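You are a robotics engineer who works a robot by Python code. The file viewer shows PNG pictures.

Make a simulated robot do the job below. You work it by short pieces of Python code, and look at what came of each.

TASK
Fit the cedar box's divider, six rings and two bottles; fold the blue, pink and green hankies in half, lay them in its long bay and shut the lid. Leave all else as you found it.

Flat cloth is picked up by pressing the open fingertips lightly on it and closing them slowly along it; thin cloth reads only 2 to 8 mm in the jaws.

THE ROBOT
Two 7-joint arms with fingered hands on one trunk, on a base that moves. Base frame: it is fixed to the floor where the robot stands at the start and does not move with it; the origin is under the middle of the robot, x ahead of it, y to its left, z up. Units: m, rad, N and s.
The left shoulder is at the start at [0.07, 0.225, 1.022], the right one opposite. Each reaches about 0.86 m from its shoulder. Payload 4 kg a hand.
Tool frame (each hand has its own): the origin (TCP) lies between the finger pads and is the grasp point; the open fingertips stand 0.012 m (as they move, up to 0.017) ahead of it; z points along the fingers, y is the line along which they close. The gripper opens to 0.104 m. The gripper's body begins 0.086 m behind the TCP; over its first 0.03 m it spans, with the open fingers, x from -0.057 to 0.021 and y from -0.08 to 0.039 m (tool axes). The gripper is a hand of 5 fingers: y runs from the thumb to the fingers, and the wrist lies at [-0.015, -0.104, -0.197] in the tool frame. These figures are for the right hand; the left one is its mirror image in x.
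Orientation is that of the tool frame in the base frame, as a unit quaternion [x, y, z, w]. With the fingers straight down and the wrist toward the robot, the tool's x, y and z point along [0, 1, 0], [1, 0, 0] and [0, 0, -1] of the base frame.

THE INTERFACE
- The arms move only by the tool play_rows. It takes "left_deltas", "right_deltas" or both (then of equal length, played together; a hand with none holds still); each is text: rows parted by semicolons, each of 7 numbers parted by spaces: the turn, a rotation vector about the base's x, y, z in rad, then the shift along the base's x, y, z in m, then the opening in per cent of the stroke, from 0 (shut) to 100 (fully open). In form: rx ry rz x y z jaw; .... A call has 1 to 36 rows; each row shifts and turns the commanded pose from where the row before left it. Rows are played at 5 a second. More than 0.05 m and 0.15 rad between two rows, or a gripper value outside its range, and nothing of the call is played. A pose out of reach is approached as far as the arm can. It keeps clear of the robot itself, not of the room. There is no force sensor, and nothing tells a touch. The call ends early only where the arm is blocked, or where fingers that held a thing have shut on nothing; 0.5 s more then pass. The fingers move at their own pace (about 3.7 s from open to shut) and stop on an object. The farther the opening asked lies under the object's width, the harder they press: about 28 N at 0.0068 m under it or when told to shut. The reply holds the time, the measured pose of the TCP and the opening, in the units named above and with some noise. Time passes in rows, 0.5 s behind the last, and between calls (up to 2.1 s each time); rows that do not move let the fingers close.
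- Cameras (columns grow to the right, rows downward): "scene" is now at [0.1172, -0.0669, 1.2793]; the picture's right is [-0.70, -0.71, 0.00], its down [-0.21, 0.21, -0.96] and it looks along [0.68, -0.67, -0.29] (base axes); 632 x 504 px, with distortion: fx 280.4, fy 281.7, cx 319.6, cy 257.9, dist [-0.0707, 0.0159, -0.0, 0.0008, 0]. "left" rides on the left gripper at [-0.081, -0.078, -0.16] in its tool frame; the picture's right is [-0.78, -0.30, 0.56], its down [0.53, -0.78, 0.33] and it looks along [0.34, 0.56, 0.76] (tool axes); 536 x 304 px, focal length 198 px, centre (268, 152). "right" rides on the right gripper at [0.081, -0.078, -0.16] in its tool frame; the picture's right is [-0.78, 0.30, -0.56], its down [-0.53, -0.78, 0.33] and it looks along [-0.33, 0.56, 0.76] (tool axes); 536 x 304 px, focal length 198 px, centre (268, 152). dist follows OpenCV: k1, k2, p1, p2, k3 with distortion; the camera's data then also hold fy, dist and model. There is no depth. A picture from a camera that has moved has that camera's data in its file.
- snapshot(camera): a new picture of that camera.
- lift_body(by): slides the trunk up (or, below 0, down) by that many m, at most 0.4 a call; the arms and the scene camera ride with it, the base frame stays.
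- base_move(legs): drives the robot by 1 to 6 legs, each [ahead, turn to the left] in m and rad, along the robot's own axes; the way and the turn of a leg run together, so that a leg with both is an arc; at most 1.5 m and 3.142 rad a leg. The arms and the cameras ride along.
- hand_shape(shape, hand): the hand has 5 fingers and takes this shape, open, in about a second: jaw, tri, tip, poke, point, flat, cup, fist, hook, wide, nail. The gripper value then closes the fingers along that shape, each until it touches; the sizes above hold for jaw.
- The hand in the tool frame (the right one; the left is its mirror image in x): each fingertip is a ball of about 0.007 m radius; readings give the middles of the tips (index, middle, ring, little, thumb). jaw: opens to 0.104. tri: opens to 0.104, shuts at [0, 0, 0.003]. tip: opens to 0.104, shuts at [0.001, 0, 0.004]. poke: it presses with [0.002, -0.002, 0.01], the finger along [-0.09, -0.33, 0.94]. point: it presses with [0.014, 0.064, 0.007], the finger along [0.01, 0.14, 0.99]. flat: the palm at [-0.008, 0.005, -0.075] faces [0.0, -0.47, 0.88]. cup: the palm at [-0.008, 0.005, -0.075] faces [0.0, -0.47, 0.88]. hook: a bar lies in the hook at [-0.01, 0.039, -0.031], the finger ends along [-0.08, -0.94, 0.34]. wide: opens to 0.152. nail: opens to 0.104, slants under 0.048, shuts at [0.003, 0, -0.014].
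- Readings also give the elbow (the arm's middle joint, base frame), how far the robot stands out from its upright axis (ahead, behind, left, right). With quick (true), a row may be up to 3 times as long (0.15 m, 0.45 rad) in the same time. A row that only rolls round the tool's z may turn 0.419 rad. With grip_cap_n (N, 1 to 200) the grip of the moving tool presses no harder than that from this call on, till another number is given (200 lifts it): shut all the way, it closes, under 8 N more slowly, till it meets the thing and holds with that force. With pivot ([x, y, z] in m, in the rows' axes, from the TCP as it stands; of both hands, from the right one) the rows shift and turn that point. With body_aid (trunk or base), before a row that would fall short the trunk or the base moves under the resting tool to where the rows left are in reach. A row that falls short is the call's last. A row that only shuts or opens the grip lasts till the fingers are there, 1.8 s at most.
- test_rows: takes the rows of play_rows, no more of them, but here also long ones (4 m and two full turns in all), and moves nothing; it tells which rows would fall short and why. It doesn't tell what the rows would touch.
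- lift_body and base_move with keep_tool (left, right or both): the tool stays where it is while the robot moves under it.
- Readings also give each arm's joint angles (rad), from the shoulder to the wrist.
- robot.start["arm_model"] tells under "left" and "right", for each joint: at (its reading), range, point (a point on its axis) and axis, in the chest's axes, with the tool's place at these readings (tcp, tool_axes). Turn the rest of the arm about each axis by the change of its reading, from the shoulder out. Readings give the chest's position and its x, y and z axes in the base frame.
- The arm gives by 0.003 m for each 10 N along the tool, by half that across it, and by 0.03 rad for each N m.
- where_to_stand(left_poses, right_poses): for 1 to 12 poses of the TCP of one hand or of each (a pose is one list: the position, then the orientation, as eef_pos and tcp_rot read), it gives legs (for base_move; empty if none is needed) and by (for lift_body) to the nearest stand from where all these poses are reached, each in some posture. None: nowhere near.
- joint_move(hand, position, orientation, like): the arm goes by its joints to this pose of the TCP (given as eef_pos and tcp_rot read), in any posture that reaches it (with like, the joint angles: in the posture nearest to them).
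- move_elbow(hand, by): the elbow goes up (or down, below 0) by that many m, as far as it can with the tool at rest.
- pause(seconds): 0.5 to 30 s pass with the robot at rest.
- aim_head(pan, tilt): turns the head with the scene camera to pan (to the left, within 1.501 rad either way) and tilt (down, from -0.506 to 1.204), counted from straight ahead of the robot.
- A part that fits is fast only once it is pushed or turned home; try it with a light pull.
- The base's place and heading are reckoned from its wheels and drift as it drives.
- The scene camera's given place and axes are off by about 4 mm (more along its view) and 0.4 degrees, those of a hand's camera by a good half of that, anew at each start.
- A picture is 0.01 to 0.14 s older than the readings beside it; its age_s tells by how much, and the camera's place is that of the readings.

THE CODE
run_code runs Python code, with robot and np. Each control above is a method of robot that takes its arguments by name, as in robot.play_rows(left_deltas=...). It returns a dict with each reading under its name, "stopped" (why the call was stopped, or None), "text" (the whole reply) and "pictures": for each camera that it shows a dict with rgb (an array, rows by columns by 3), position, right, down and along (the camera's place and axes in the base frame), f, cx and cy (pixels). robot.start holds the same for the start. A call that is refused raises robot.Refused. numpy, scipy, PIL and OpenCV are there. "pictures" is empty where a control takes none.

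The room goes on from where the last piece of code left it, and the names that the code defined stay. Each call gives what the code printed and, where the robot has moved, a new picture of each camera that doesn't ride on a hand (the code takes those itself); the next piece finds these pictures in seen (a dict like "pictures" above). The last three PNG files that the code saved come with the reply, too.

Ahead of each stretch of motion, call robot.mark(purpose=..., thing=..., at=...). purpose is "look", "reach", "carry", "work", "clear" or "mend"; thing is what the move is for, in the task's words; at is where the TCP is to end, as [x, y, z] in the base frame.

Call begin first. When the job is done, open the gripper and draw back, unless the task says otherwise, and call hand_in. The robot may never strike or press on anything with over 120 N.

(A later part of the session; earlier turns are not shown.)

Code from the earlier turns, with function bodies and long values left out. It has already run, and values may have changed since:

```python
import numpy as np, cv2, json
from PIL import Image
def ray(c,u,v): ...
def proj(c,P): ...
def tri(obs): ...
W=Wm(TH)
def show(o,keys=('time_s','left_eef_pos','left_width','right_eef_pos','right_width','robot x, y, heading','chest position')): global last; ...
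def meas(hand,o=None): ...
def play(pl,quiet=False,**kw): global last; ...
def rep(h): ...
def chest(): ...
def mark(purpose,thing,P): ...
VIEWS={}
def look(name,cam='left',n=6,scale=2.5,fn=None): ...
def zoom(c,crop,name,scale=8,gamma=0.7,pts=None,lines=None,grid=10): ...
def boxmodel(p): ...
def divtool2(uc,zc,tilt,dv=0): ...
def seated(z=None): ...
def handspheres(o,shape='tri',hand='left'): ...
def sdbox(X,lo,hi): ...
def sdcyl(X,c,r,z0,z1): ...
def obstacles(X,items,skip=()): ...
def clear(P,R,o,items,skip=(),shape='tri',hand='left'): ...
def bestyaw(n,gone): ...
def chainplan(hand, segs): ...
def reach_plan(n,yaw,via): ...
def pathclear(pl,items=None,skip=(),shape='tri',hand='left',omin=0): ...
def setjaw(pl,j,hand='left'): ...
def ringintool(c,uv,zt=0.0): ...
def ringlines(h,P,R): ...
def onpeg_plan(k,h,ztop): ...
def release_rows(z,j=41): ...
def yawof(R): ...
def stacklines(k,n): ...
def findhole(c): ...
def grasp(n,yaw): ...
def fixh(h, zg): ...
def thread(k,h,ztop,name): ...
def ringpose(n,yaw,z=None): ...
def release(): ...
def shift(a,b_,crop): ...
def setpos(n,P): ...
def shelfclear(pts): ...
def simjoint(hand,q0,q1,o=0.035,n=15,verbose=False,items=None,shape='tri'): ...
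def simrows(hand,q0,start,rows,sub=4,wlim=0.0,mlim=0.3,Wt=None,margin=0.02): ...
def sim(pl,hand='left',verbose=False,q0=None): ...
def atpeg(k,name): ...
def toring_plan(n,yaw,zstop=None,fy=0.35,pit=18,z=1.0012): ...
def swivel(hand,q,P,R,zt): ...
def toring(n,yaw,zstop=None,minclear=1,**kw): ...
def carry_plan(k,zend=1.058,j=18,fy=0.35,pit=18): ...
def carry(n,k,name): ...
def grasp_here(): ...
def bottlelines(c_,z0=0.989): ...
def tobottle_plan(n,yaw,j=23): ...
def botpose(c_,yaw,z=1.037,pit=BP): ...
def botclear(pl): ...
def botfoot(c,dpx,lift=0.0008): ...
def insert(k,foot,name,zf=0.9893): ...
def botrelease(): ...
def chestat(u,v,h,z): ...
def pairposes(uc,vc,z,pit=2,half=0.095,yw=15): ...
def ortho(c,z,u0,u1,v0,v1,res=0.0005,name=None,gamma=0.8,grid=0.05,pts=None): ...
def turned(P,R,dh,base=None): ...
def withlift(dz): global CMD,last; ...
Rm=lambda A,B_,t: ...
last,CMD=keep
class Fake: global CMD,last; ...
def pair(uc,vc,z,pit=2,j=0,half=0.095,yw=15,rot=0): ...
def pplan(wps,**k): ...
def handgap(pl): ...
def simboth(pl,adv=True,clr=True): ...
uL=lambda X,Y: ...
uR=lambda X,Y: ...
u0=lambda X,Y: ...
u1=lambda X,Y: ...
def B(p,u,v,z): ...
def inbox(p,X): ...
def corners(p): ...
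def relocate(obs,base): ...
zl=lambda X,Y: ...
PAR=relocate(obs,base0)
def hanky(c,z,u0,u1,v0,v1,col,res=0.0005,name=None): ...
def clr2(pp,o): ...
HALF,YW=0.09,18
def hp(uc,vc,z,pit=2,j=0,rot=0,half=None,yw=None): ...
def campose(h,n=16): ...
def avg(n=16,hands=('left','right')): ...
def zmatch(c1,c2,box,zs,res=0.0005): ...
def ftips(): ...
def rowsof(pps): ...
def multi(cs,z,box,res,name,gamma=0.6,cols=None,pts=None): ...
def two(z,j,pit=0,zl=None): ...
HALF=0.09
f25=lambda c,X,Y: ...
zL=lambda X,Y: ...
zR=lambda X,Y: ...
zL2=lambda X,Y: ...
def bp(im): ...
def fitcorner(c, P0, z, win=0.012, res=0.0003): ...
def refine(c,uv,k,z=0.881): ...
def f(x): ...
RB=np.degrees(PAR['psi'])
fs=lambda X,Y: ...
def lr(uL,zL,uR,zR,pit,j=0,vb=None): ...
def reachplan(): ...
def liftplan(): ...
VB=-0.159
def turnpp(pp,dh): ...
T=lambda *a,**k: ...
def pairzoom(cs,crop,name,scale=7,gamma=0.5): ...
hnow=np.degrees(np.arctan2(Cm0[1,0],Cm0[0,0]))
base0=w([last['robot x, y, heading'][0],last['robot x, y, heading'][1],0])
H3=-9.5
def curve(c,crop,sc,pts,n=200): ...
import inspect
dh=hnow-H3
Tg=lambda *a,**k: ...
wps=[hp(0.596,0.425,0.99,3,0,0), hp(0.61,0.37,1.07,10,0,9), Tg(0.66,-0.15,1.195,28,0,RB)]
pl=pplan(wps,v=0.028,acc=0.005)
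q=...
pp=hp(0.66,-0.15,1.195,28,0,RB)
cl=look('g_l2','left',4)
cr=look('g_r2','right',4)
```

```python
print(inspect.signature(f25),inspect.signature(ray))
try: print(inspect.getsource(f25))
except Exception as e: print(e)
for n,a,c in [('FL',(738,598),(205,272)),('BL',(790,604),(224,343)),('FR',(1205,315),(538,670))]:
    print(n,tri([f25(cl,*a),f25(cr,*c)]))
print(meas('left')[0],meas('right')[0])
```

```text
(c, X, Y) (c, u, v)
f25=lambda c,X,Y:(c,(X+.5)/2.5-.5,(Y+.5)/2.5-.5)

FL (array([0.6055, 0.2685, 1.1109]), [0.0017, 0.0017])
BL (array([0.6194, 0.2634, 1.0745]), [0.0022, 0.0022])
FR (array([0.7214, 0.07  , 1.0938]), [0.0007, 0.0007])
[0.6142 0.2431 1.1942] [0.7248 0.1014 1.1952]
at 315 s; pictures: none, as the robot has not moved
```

```python
for k,c_ in VIEWS.items():
    if c_.get('cam')=='scene':
        a=c_['along'];print(k,np.round(c_['position'],2),round(np.degrees(np.arctan2(a[1],a[0]))),round(np.degrees(np.arcsin(a[2]))),end=' | ')
print(np.degrees(np.arctan2(W[1,0],W[0,0])))
Image.fromarray(robot.start['pictures']['scene']['rgb']).resize((1264,1008)).save('st.png')
```

```text
S4 [ 0.31 -0.05  1.48] -25 -34 | S5 [ 0.31 -0.05  1.58] -25 -34 | S6 [ 0.31 -0.05  1.58] -25 -34 | S7 [ 0.31 -0.05  1.58] -25 -34 | S8 [ 0.31 -0.05  1.58] -25 -34 | S9 [ 0.31 -0.05  1.58] -25 -34 | S10 [ 0.31 -0.05  1.58] -25 -34 | S11 [ 0.31 -0.05  1.58] -25 -34 | S12 [ 0.32 -0.05  1.58] -25 -34 | S13 [ 0.31 -0.05  1.58] -25 -34 | S14 [ 0.31 -0.05  1.58] -25 -34 | S15 [ 0.31 -0.05  1.58] -25 -34 | S17 [ 0.31 -0.05  1.58] -25 -34 | S19 [ 0.31 -0.05  1.58] -25 -34 | S22 [ 0.31 -0.05  1.58] -25 -34 | S25 [ 0.31 -0.05  1.58] -25 -34 | S29 [ 0.31 -0.05  1.58] -25 -34 | S44 [ 0.31 -0.05  1.58] -25 -34 | S49 [ 0.31 -0.05  1.58] -25 -34 | s100 [ 0.31 -0.05  1.58] -25 -34 | S54 [ 0.31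 -0.05  1.63] -25 -34 | S55 [0.32 0.   1.6 ] -10 -54 | S66 [0.32 0.   1.6 ] -10 -54 | S67 [0.32 0.   1.6 ] -10 -54 | S68 [0.32 0.   1.6 ] -10 -54 | S70 [0.32 0.   1.6 ] -10 -54 | S74 [0.32 0.   1.6 ] -10 -54 | S76 [0.32 0.   1.6 ] -10 -54 | S77 [0.31 0.09 1.6 ] 29 -54 | S83 [0.31 0.09 1.6 ] 29 -54 | S84 [0.31 0.08 1.6 ] 29 -54 | g_pre [0.31 0.09 1.6 ] 29 -54 | g_s [0.31 0.09 1.6 ] 29 -54 | g_s2 [0.31 0.08 1.6 ] 29 -54 | -18.0
at 315 s; pictures: st.png
```

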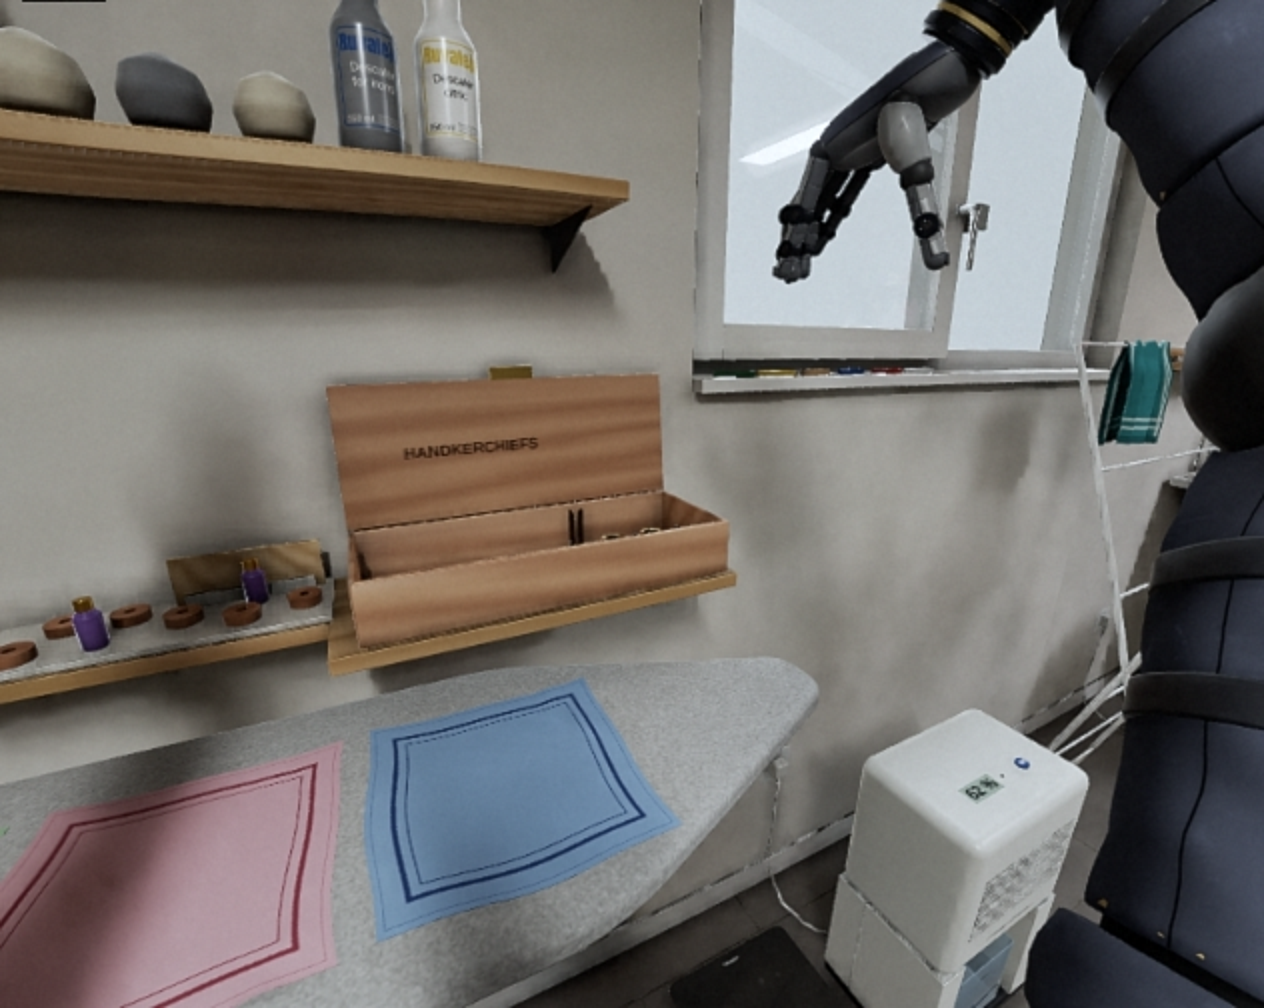

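```python
mark('carry','green hanky',[0.66,-0.15,1.195])
o=robot.base_move(legs=[[0,float(np.radians(-38.8))]]);show(o)
for h in ('left','right'):
    CMD[h][0],CMD[h][1]=meas(h);rep(h)
hnow=np.degrees(last['robot x, y, heading'][2])+18.0
c,Cm=chest();print('heading',hnow,np.degrees(np.arctan2(Cm[1,0],Cm[0,0])),c)
cl=look('g_l3','left',6,fn=False);cr=look('g_r3','right',6,fn=False);cs=look('g_s3','scene',6,fn=False)
zoom(cl,(0,0,536,304),'a.png',2.5,0.8,lines=boxmodel(PAR),grid=50)
zoom(cr,(0,0,536,304),'b.png',2.5,0.8,lines=boxmodel(PAR),grid=50)
zoom(cs,(200,130,560,380),'c.png',3.5,0.8,lines=boxmodel(PAR),grid=20)
```

```text
stopped: None {'time_s': 317.7, 'left_eef_pos': [0.6053, -0.2686, 1.1944], 'left_width': 0.0, 'right_eef_pos': [0.5463, -0.4384, 1.1953], 'right_width': 0.0, 'robot x, y, heading': [0.1988, -0.0384, -0.5], 'chest position': [0.2011, -0.0377, 1.4005]}
t=317.7 left: P [ 0.6587 -0.0684  1.1944] err mm [0. 0. 0.] rot err deg [0. 0. 0.] w 0.0 elbow [0.489 0.246 1.121] q [0.513, 0.188, -0.976, 2.304, -0.318, -1.667, 0.791] chest z 1.4005
t=317.7 right: P [ 0.655  -0.2481  1.1953] err mm [0. 0. 0.] rot err deg [0. 0. 0.] w 0.0 elbow [ 0.264 -0.534  1.355] q [1.08, 1.307, -1.353, 2.347, 0.344, -0.642, 1.108] chest z 1.4005
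heading -10.647889756541161 -10.751301542033092 [0.2029 0.0263 1.4005]
at 318 s; pictures: scene, a.png, b.png, c.png
```

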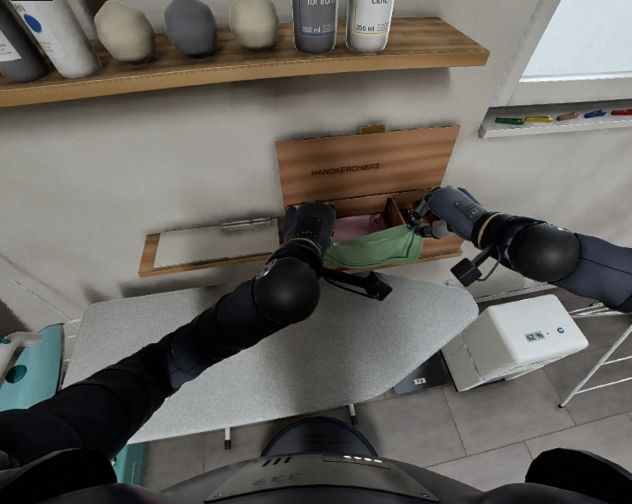

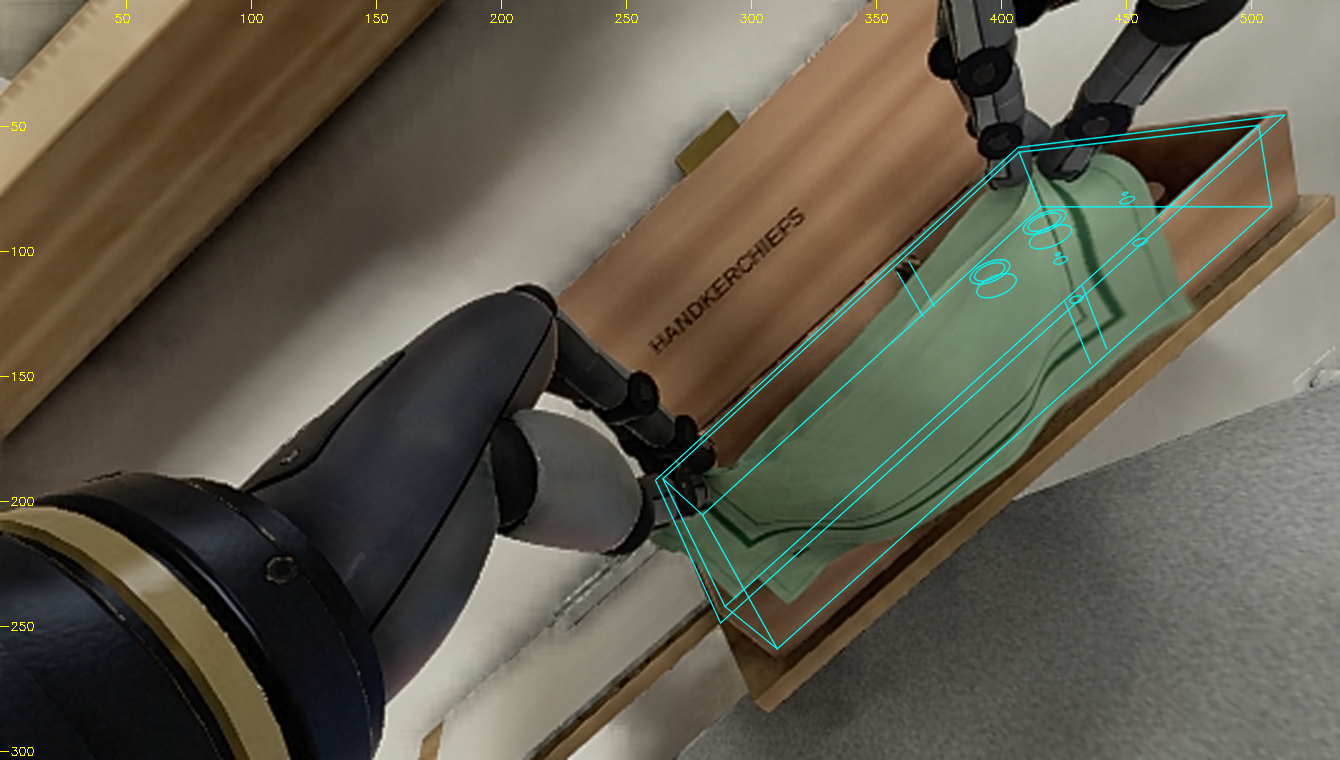

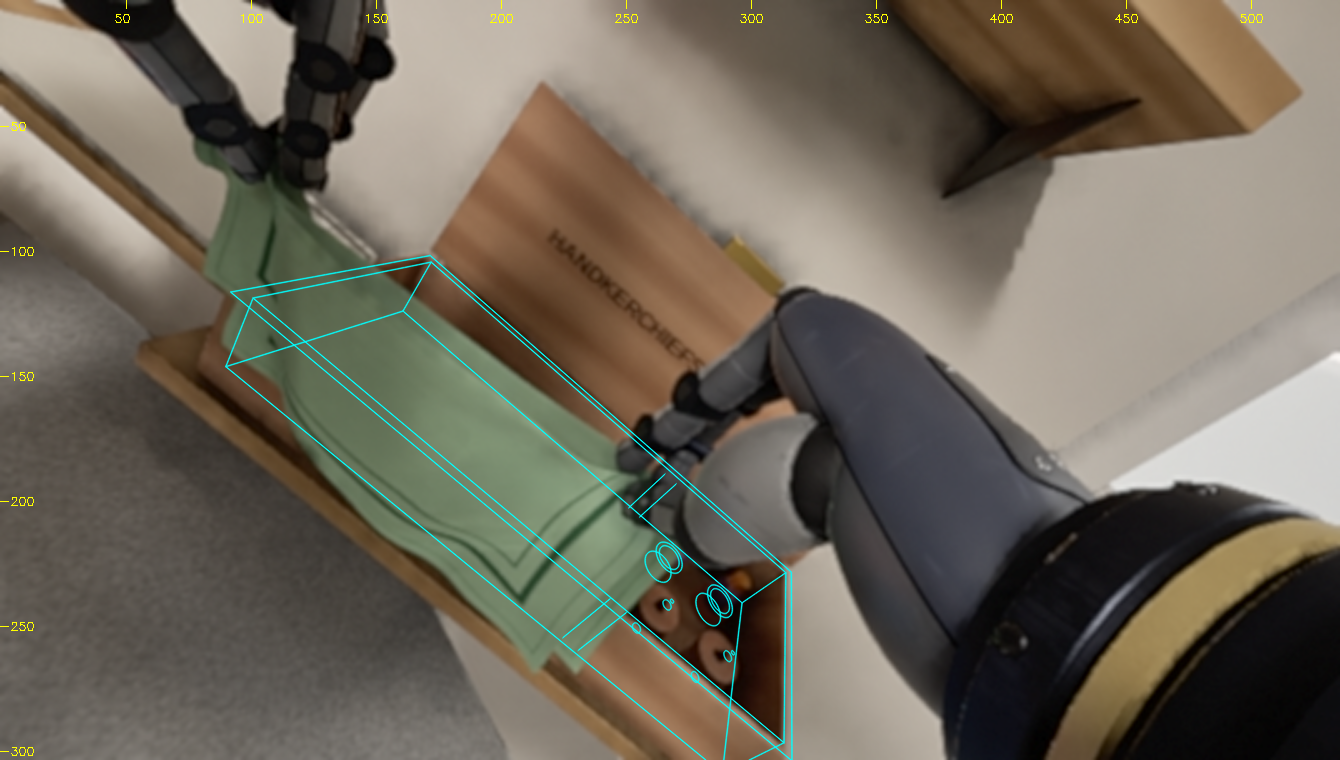

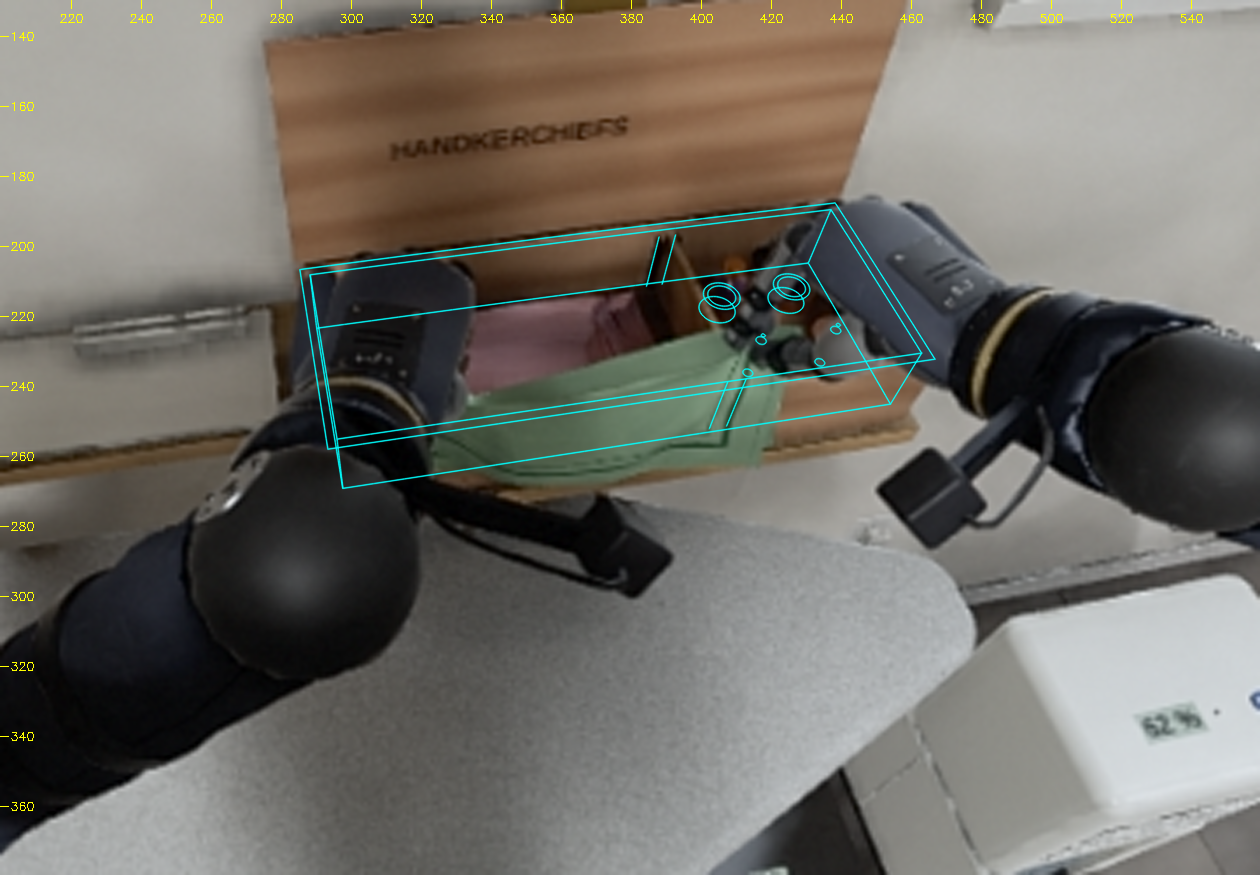

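```python
def panel(items,name,scale=10,half=18):
    ims=[]
    for c_,P in items:
        uv=proj(c_,P)[0];x,y=int(uv[0]),int(uv[1]);H,Wd=c_['rgb'].shape[:2]
        x0=int(np.clip(x-half,0,Wd-2*half));y0=int(np.clip(y-half,0,H-2*half))
        zoom(c_,(x0,y0,x0+2*half,y0+2*half),'/tmp/_p.bmp',scale,0.7,pts=[P],grid=5);ims.append(np.array(Image.open('/tmp/_p.bmp')));print(np.round(uv,1),end=' ')
    while len(ims)%3: ims.append(ims[0]*0)
    Image.fromarray(np.vstack([np.hstack(ims[i:i+3]) for i in range(0,len(ims),3)])).save(name)
C=corners(PAR);print(C)
panel([(cl,C['FR']),(cl,C['FL']),(cr,C['BL']),(cr,C['FL']),(cr,C['p1']),(cr,C['p2']),(cs,C['BL']),(cs,C['BR']),(cr,C['BR'])],'a.png',12,16)
```

```text
{'FL': array([ 0.7225, -0.0082,  1.051 ]), 'BL': array([ 0.9005, -0.0091,  1.051 ]), 'FR': array([ 0.72  , -0.4665,  1.051 ]), 'BR': array([ 0.8981, -0.4674,  1.051 ]), 'p1': array([ 0.7795, -0.3566,  1.0303]), 'p2': array([ 0.7792, -0.4205,  1.0303])}
[513.4  45.5] [287.7 248.7] [171.6 101.7] [ 91.7 116.3] [267.  240.9] [291.3 261.5] [285.2 206.5] [438.1 187.5] [316.  228.4]
at 318 s; pictures: a.png
```

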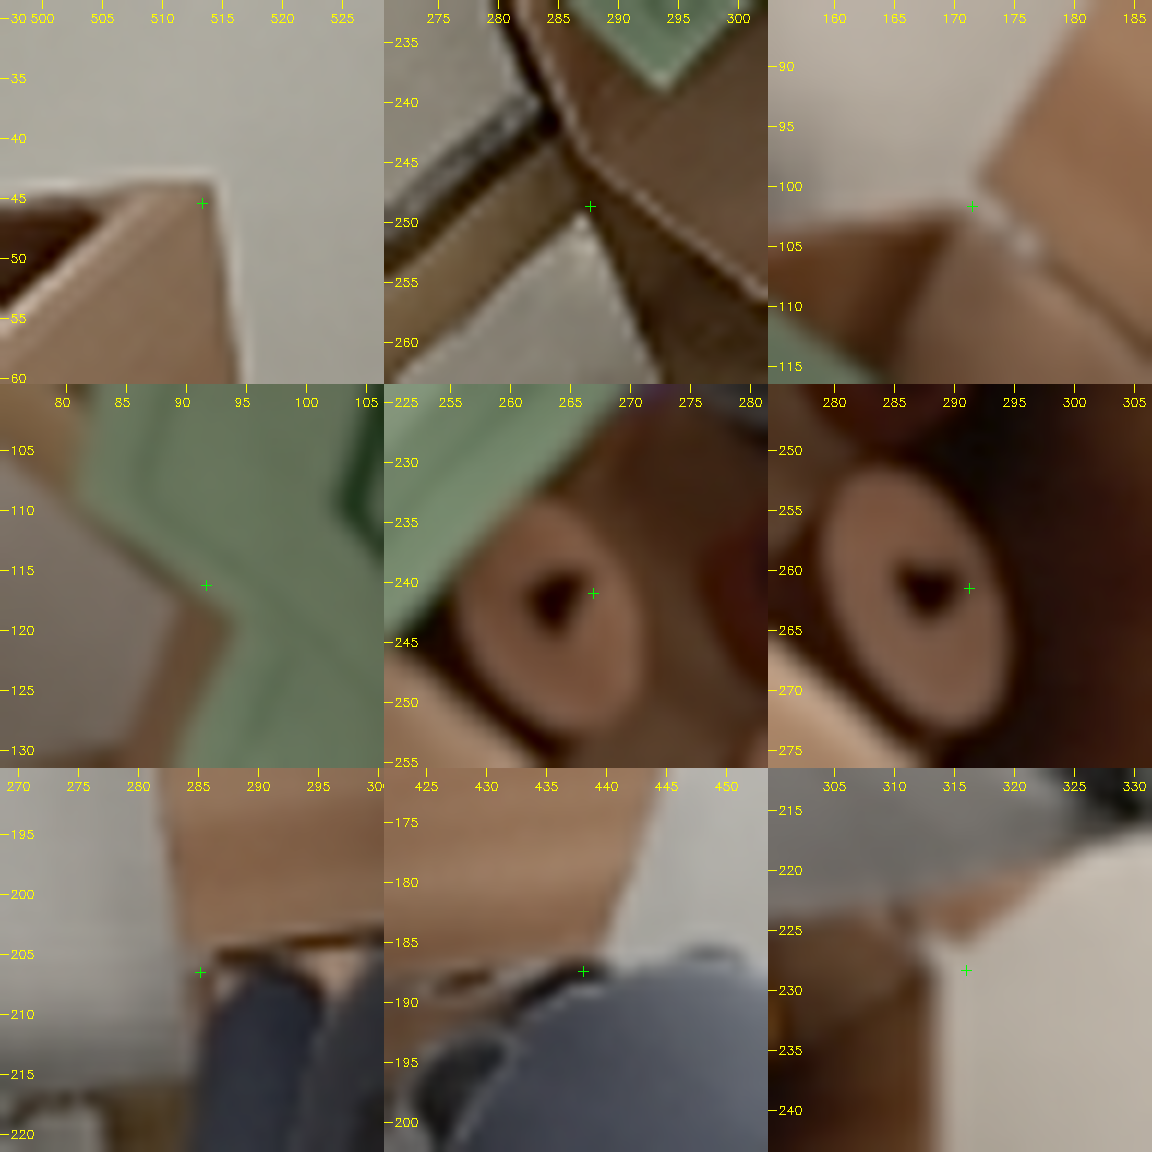

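```python
obs=[(cl,'FR',(514.3,43.8),1),(cl,'FL',(287.3,244.5),1),(cr,'BL',(170.8,101.8),1),(cr,'p1',(263.8,241.8),.7),(cr,'p2',(287.8,261.6),.7),(cr,'BR',(313.8,228.3),1),(cs,'BL',(283.7,206),.7)]
PARn=relocate(obs,base0);print(corners(PARn))
PAR=PARn
zoom(cl,(230,30,536,304),'a.png',4,0.8,lines=boxmodel(PAR),grid=20)
zoom(cr,(50,30,356,304),'b.png',4,0.8,lines=boxmodel(PAR),grid=20)
zoom(cs,(300,200,450,290),'c.png',8,0.8,grid=10)
```

```text
dpsi deg 0.22927796881214493 [0.001 0.001] [-0.65  1.61  0.19  3.52  1.4   0.06  2.33 -0.58  2.52  0.02  2.43  0.29  1.17  0.11  0.52  0.49]
{'FL': array([ 0.7238, -0.0083,  1.051 ]), 'BL': array([ 0.9018, -0.0098,  1.051 ]), 'FR': array([ 0.7198, -0.4666,  1.051 ]), 'BR': array([ 0.8979, -0.4681,  1.051 ]), 'p1': array([ 0.7797, -0.3569,  1.0303]), 'p2': array([ 0.7792, -0.4208,  1.0303])}
at 318 s; pictures: a.png, b.png, c.png
```

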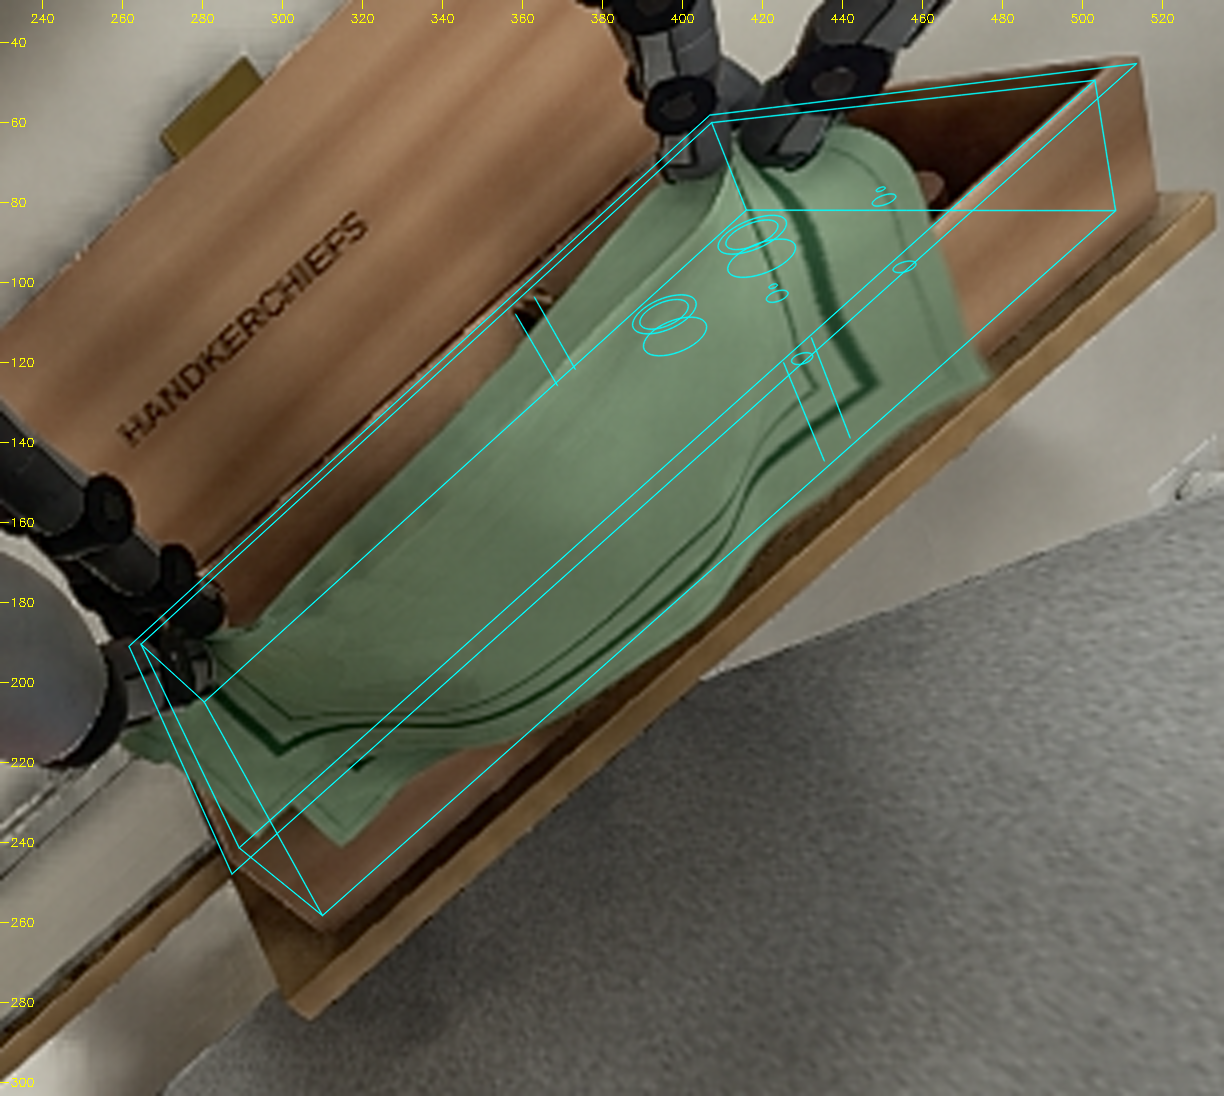

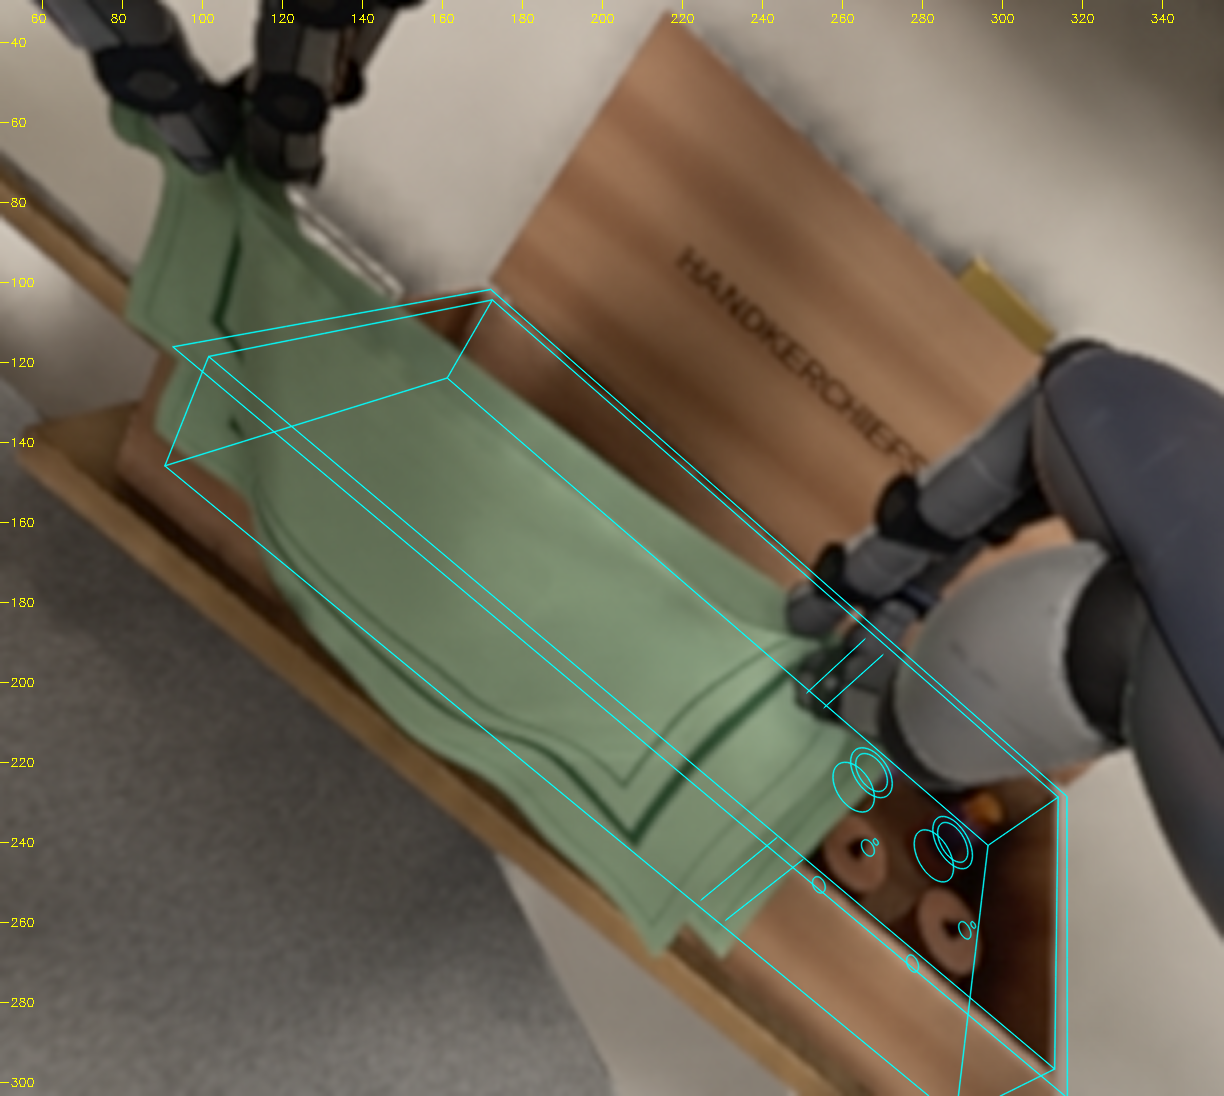

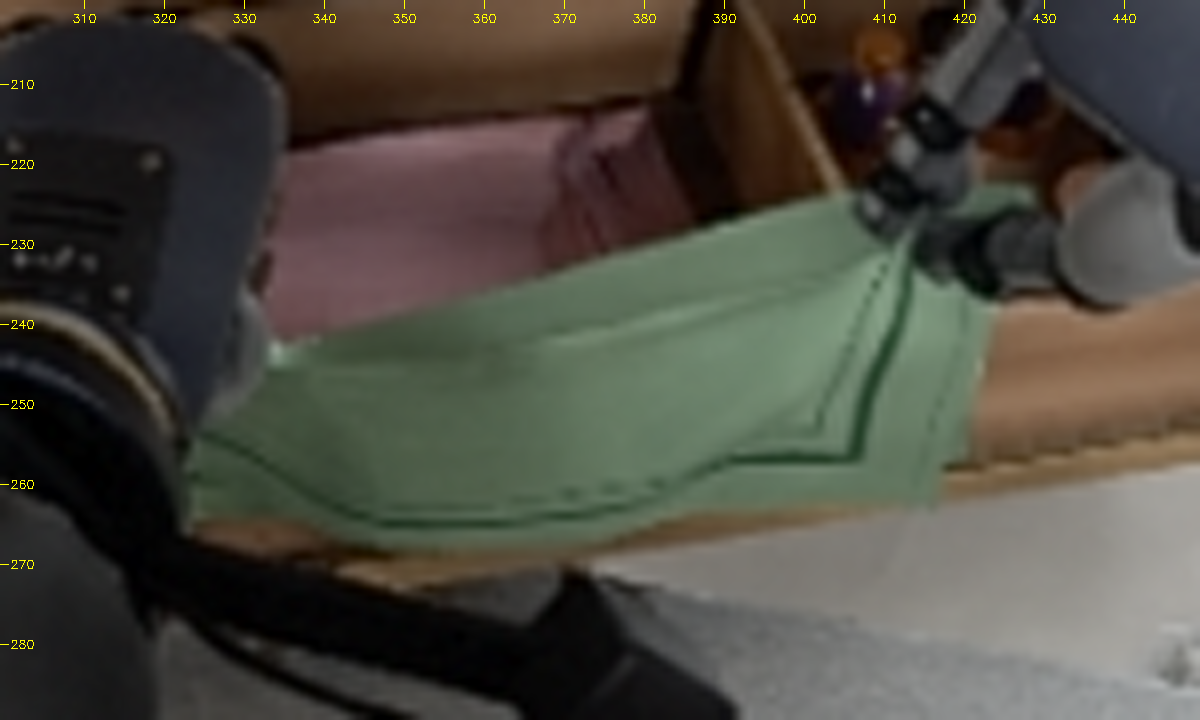

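```python
GC={}
for n,ob in {'FL':[(cl,293.7,238.5),(cr,81,109)],'BL':[(cl,315.5,240.5),(cr,88,137)],'FR':[(cl,477.5,124),(cr,213.5,268),(cs,416.5,263)],'BR':[(cr,230,269),(cs,420.5,258)],'dkFL':[(cl,299.5,217.5),(cr,104,110)],'dkFR':[(cl,449,125),(cr,208,240),(cs,407,257)]}.items():
    P,e=tri(ob);GC[n]=P;h='left' if n.endswith('L') else 'right';d=P-meas(h)[0];print(n,P,e,'rel',d,np.linalg.norm(d))
# lower edge of the front flap by epipolar matching
eL=np.array([(293.7,238.5),(303,231),(320,222),(345,217),(360,213),(380,200),(400,187),(411,177),(420,163),(440,148),(460,133),(477.5,124)],float)
eR=np.array([(81,109),(95,120),(108,140),(112,158),(118,172),(128,190),(150,212),(172,225),(190,243),(213.5,268)],float)
def dens(e,n=300):
    s=np.r_[0,np.cumsum(np.linalg.norm(np.diff(e,axis=0),axis=1))];t=np.linspace(0,s[-1],n);return np.stack([np.interp(t,s,e[:,0]),np.interp(t,s,e[:,1])],1)
eS=dens(np.array([(323,265),(335,265),(345,267.5),(360,268),(375,267),(388,264),(400,263),(416.5,263)],float))
for p in eL[3:]:
    r=[tri([(cl,*p),(cs,*q)]) for q in eS];i=np.argmin([x[1][0] for x in r]);print(p,r[i])
```

```text
FL [ 0.6699 -0.0425  1.1103] [0.0026, 0.0026] rel [ 0.0113  0.0259 -0.0841] 0.08874082652434896
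BL [ 0.6742 -0.0574  1.0774] [0.0028, 0.0028] rel [ 0.0156  0.011  -0.117 ] 0.11850581956689106
FR [ 0.6282 -0.2686  1.0988] [0.0049, 0.001, 0.0046] rel [-0.0269 -0.0205 -0.0965] 0.10219273854051705
BR [ 0.6336 -0.283   1.1029] [0.0012, 0.0012] rel [-0.0214 -0.0348 -0.0924] 0.10105222480635628
dkFL [ 0.6704 -0.0659  1.1293] [0.0018, 0.0018] rel [ 0.0117  0.0025 -0.0651] 0.06620609002135892
dkFR [ 0.6327 -0.2431  1.1208] [0.0043, 0.0008, 0.0036] rel [-0.0224  0.005  -0.0745] 0.0779246781419965
[345. 217.] (array([ 0.5734, -0.1007,  1.2025]), [0.0, 0.0])
[360. 213.] (array([ 0.5894, -0.1109,  1.1758]), [0.0, 0.0])
[380. 200.] (array([ 0.586 , -0.126 ,  1.1766]), [0.0001, 0.0001])
[400. 187.] (array([ 0.5894, -0.1437,  1.1682]), [0.0, 0.0])
[411. 177.] (array([ 0.5828, -0.1498,  1.1775]), [0.0, 0.0])
[420. 163.] (array([ 0.5711, -0.1507,  1.1974]), [0.0001, 0.0001])
[440. 148.] (array([ 0.5853, -0.1776,  1.176 ]), [0.0, 0.0])
[460. 133.] (array([ 0.585 , -0.1938,  1.1743]), [0.0, 0.0])
[477.5 124. ] (array([ 0.5912, -0.2154,  1.1603]), [0.0, 0.0])
at 318 s; pictures: none, as the robot has not moved
```

```python
VB=-0.161
wps=[lr(0.775,1.197,0.790,1.197,28),lr(0.778,1.165,0.797,1.165,25),lr(0.772,1.138,0.793,1.138,22),lr(0.742,1.124,0.768,1.124,19)]
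pl=pplan(wps,v=0.022,acc=0.005,vend=0.003,rnd=0.018)
with Fake(): simboth(pl)
print(np.round([r[0] for r in pl['left']],3))
```

```text
sim left: end q [ 0.55  0.2  -0.86  1.97 -0.12 -1.46  0.79] elbow [0.5  0.25 1.13] zmax 1.15 zmin 1.12 err 0.0001 margin 0.22 (j4 row 0) shelf 0.147 dq 0.05
clearance [('front', (60, 15)), ('left', (79, 14)), ('lid', (111, 9)), ('wall', (130, 9))] of 16
sim right: end q [ 1.23  0.96 -1.52  1.84  0.68 -0.56  0.79] elbow [ 0.37 -0.5   1.33] zmax 1.35 zmin 1.33 err 0.0002 margin 0.18 (j4 row 0) shelf 0.134 dq 0.08
clearance [('front', (67, 15)), ('divider', (83, 14)), ('lid', (90, 10)), ('wall', (110, 9))] of 16
handgap 0.056 rows 16
[[ 0.663 -0.069  1.194]
 [ 0.671 -0.069  1.195]
 [ 0.684 -0.069  1.195]
 [ 0.7   -0.069  1.195]
 [ 0.718 -0.07   1.196]
 [ 0.735 -0.07   1.196]
 [ 0.753 -0.071  1.197]
 [ 0.769 -0.071  1.194]
 [ 0.776 -0.071  1.181]
 [ 0.776 -0.072  1.162]
 [ 0.773 -0.072  1.147]
 [ 0.765 -0.072  1.137]
 [ 0.757 -0.072  1.131]
 [ 0.75  -0.072  1.128]
 [ 0.745 -0.072  1.125]
 [ 0.742 -0.072  1.124]]
at 318 s; pictures: none, as the robot has not moved
```

```python
mark('carry','green hanky',[0.755,VB,1.124])
play(pl,grip_cap_n=7)
cl=look('g_l4','left',6,fn=False);cr=look('g_r4','right',6,fn=False);cs=look('g_s4','scene',6,fn=False)
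zoom(cl,(230,30,536,304),'a.png',4,0.7,grid=20)
zoom(cr,(30,30,336,304),'b.png',4,0.7,grid=20)
zoom(cs,(280,180,450,290),'c.png',7,0.7,grid=10)
```

```text
t=321.4 left: P [ 0.7419 -0.0727  1.1243] err mm [-0.1 -0.8  0.3] rot err deg [-0.1  0.1  0. ] w 0.0 elbow [0.501 0.249 1.127] q [0.546, 0.195, -0.845, 1.965, -0.124, -1.459, 0.777] chest z 1.3995
t=321.4 right: P [ 0.7678 -0.25    1.124 ] err mm [-0.2  0.1  0. ] rot err deg [ 0.1 -0.4  0.2] w 0.0 elbow [ 0.372 -0.498  1.331] q [1.227, 0.958, -1.515, 1.838, 0.674, -0.553, 0.794] chest z 1.3995
at 322 s; pictures: scene, a.png, b.png, c.png
```

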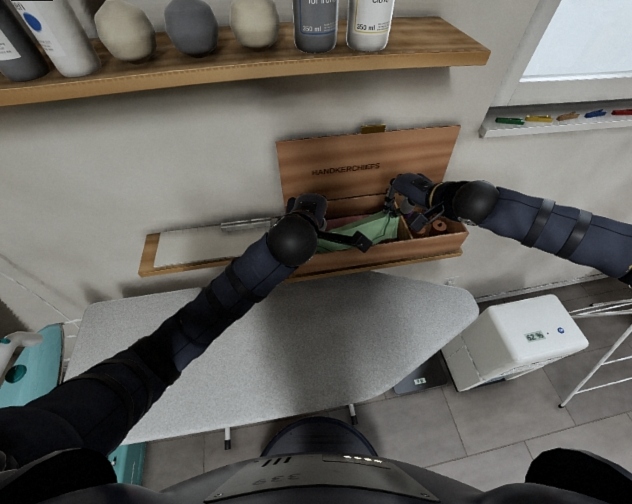

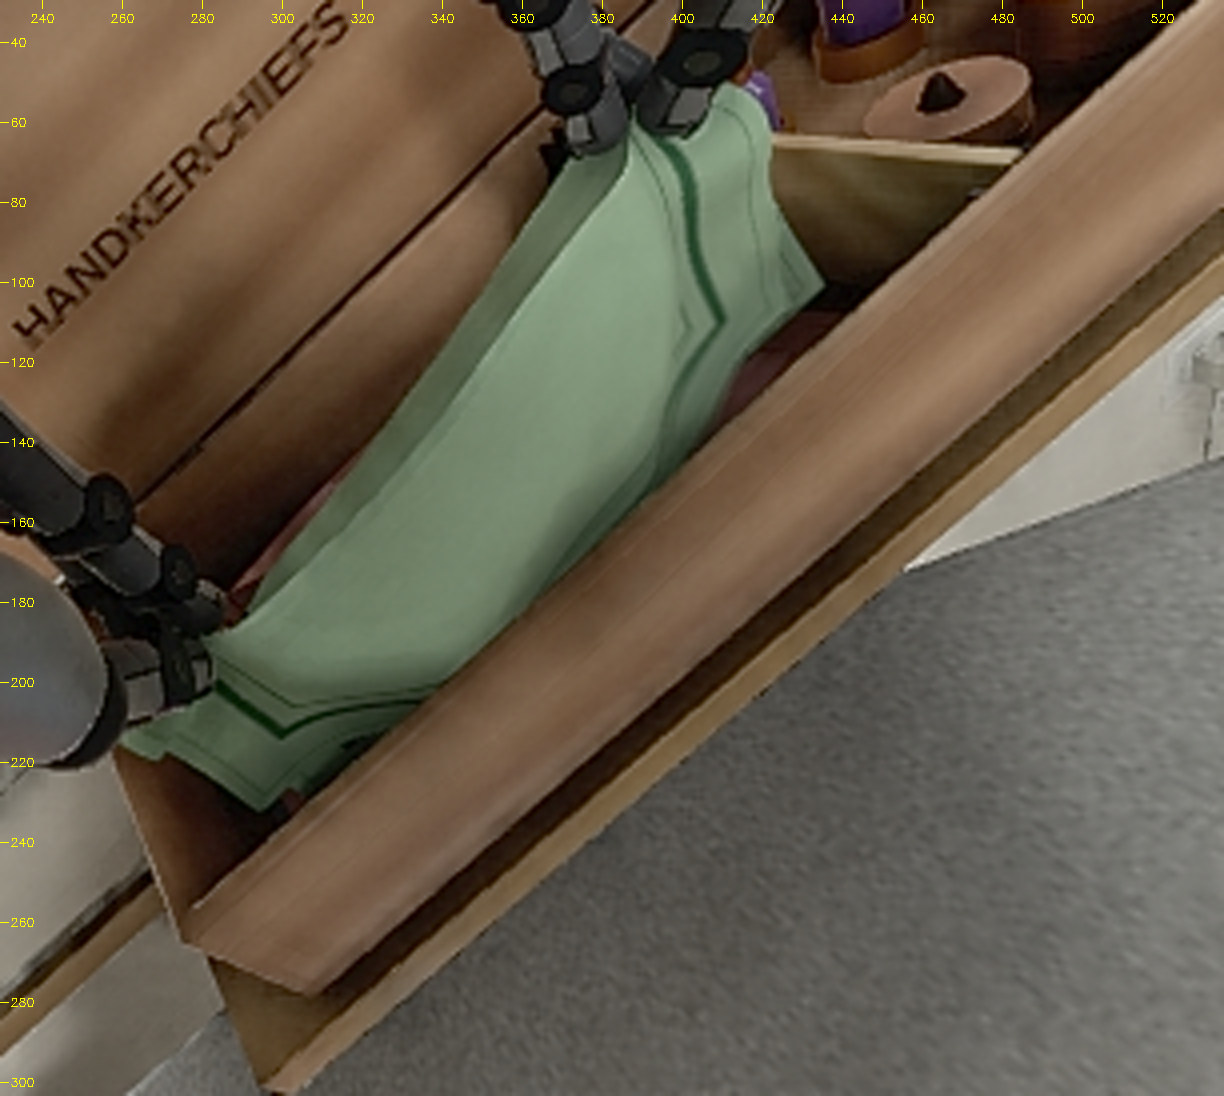

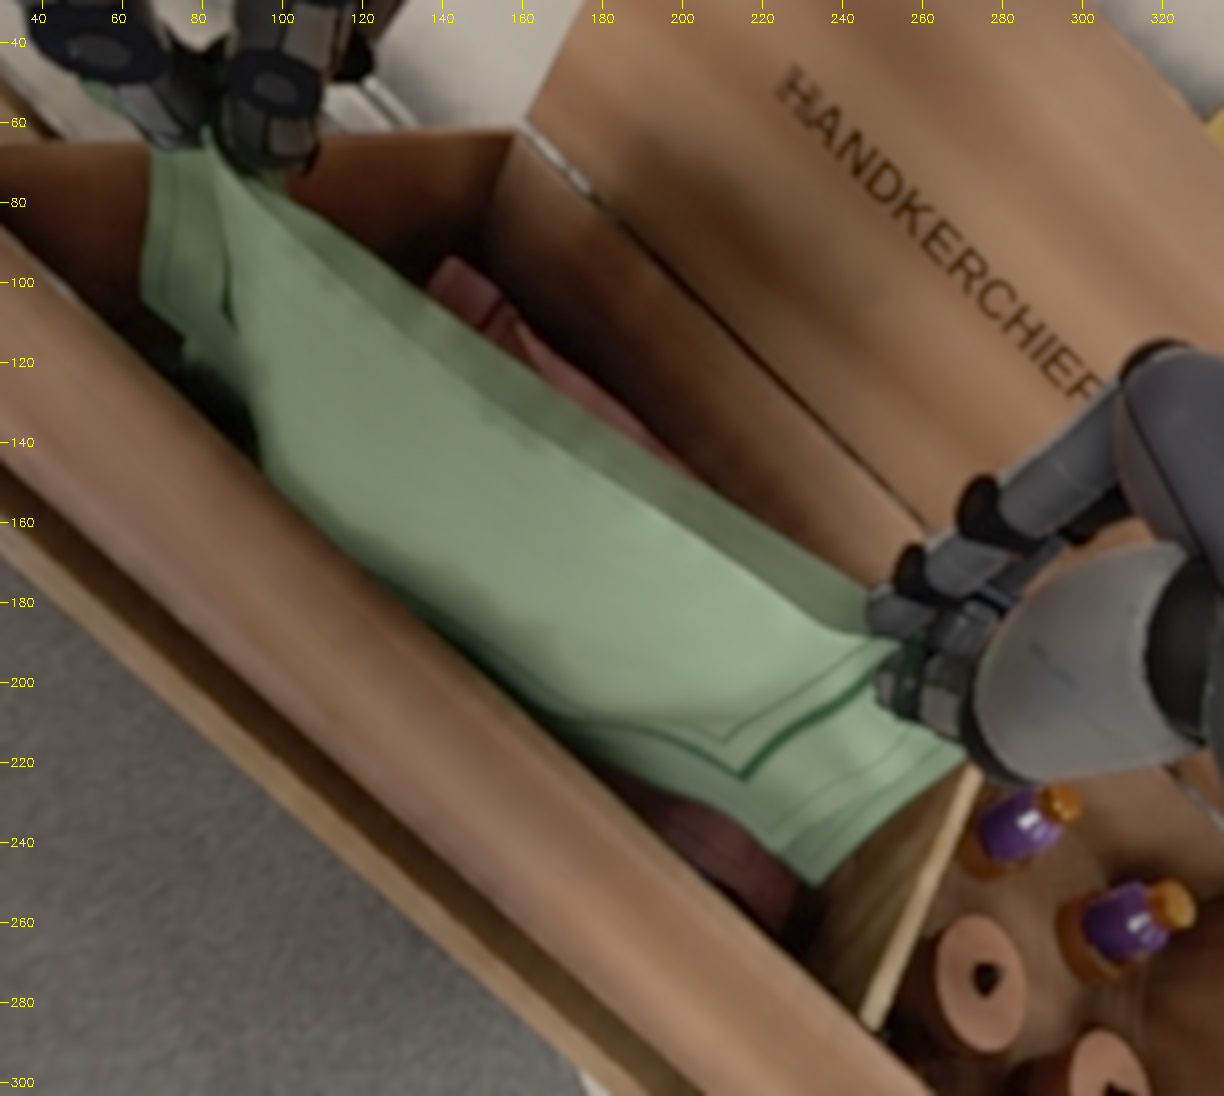

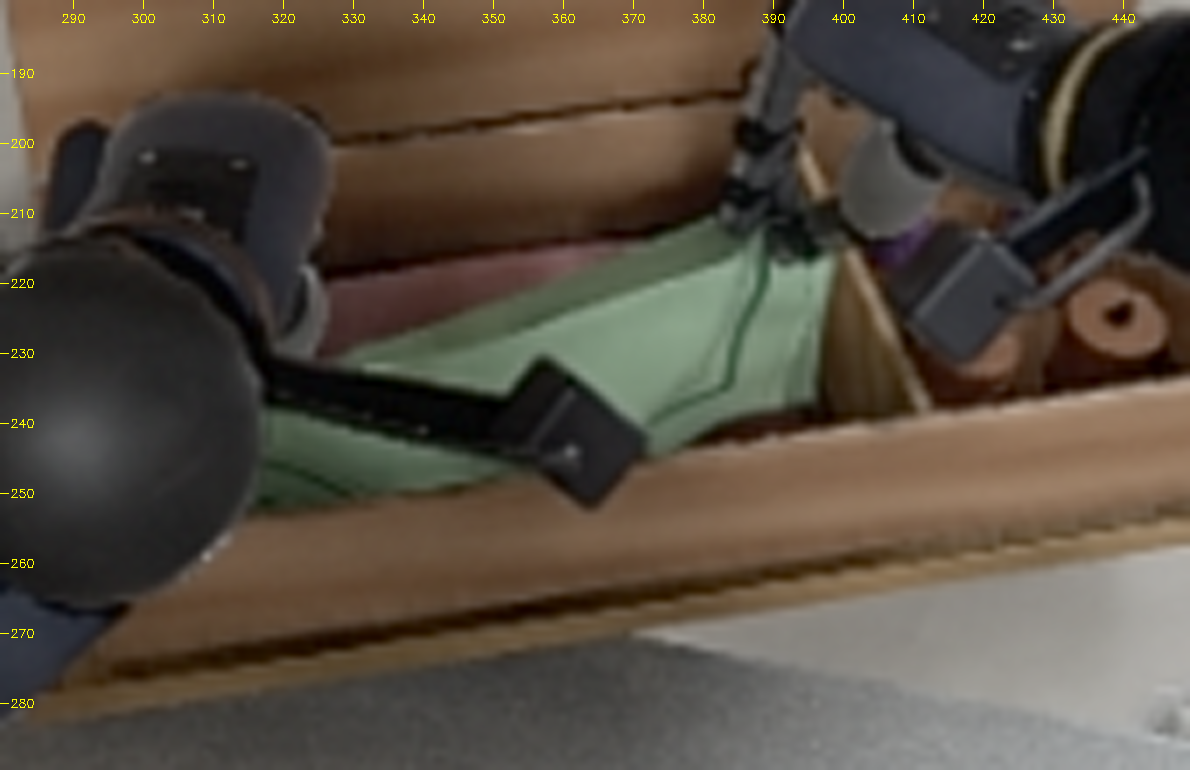

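```python
for n,ob in {'FL':[(cl,294,232),(cr,64.5,104)],'FR':[(cl,435.5,101),(cr,233.5,250.5),(cs,396,237.5)],'dkFL':[(cl,300.5,213.5),(cr,86,106)],'dkFR':[(cl,410.5,110),(cr,216,224),(cs,384,235)],'dkBL':[(cl,316,215),(cr,90,117)]}.items():
    P,e=tri(ob);h='left' if n.endswith('L') else 'right';d=P-meas(h)[0];print(n,P,e,'rel',d,np.linalg.norm(d))
zoom(cl,(270,190,350,260),'a.png',14,0.55,grid=10)
zoom(cr,(50,80,130,150),'b.png',14,0.55,grid=10)
```

```text
FL [ 0.7469 -0.0472  1.0417] [0.0021, 0.0021] rel [ 0.005   0.0255 -0.0826] 0.08657772901631046
FR [ 0.7674 -0.2914  1.0139] [0.0012, 0.0019, 0.0029] rel [-0.0005 -0.0415 -0.1101] 0.11764910736129713
dkFL [ 0.7467 -0.0707  1.0613] [0.0004, 0.0004] rel [ 0.0048  0.002  -0.063 ] 0.06316885594976777
dkFR [ 0.7551 -0.2463  1.0489] [0.002, 0.0012, 0.0031] rel [-0.0127  0.0037 -0.0751] 0.07626930651877764
dkBL [ 0.7395 -0.0824  1.0565] [0.0035, 0.0035] rel [-0.0024 -0.0097 -0.0678] 0.06848601353328178
at 322 s; pictures: a.png, b.png
```

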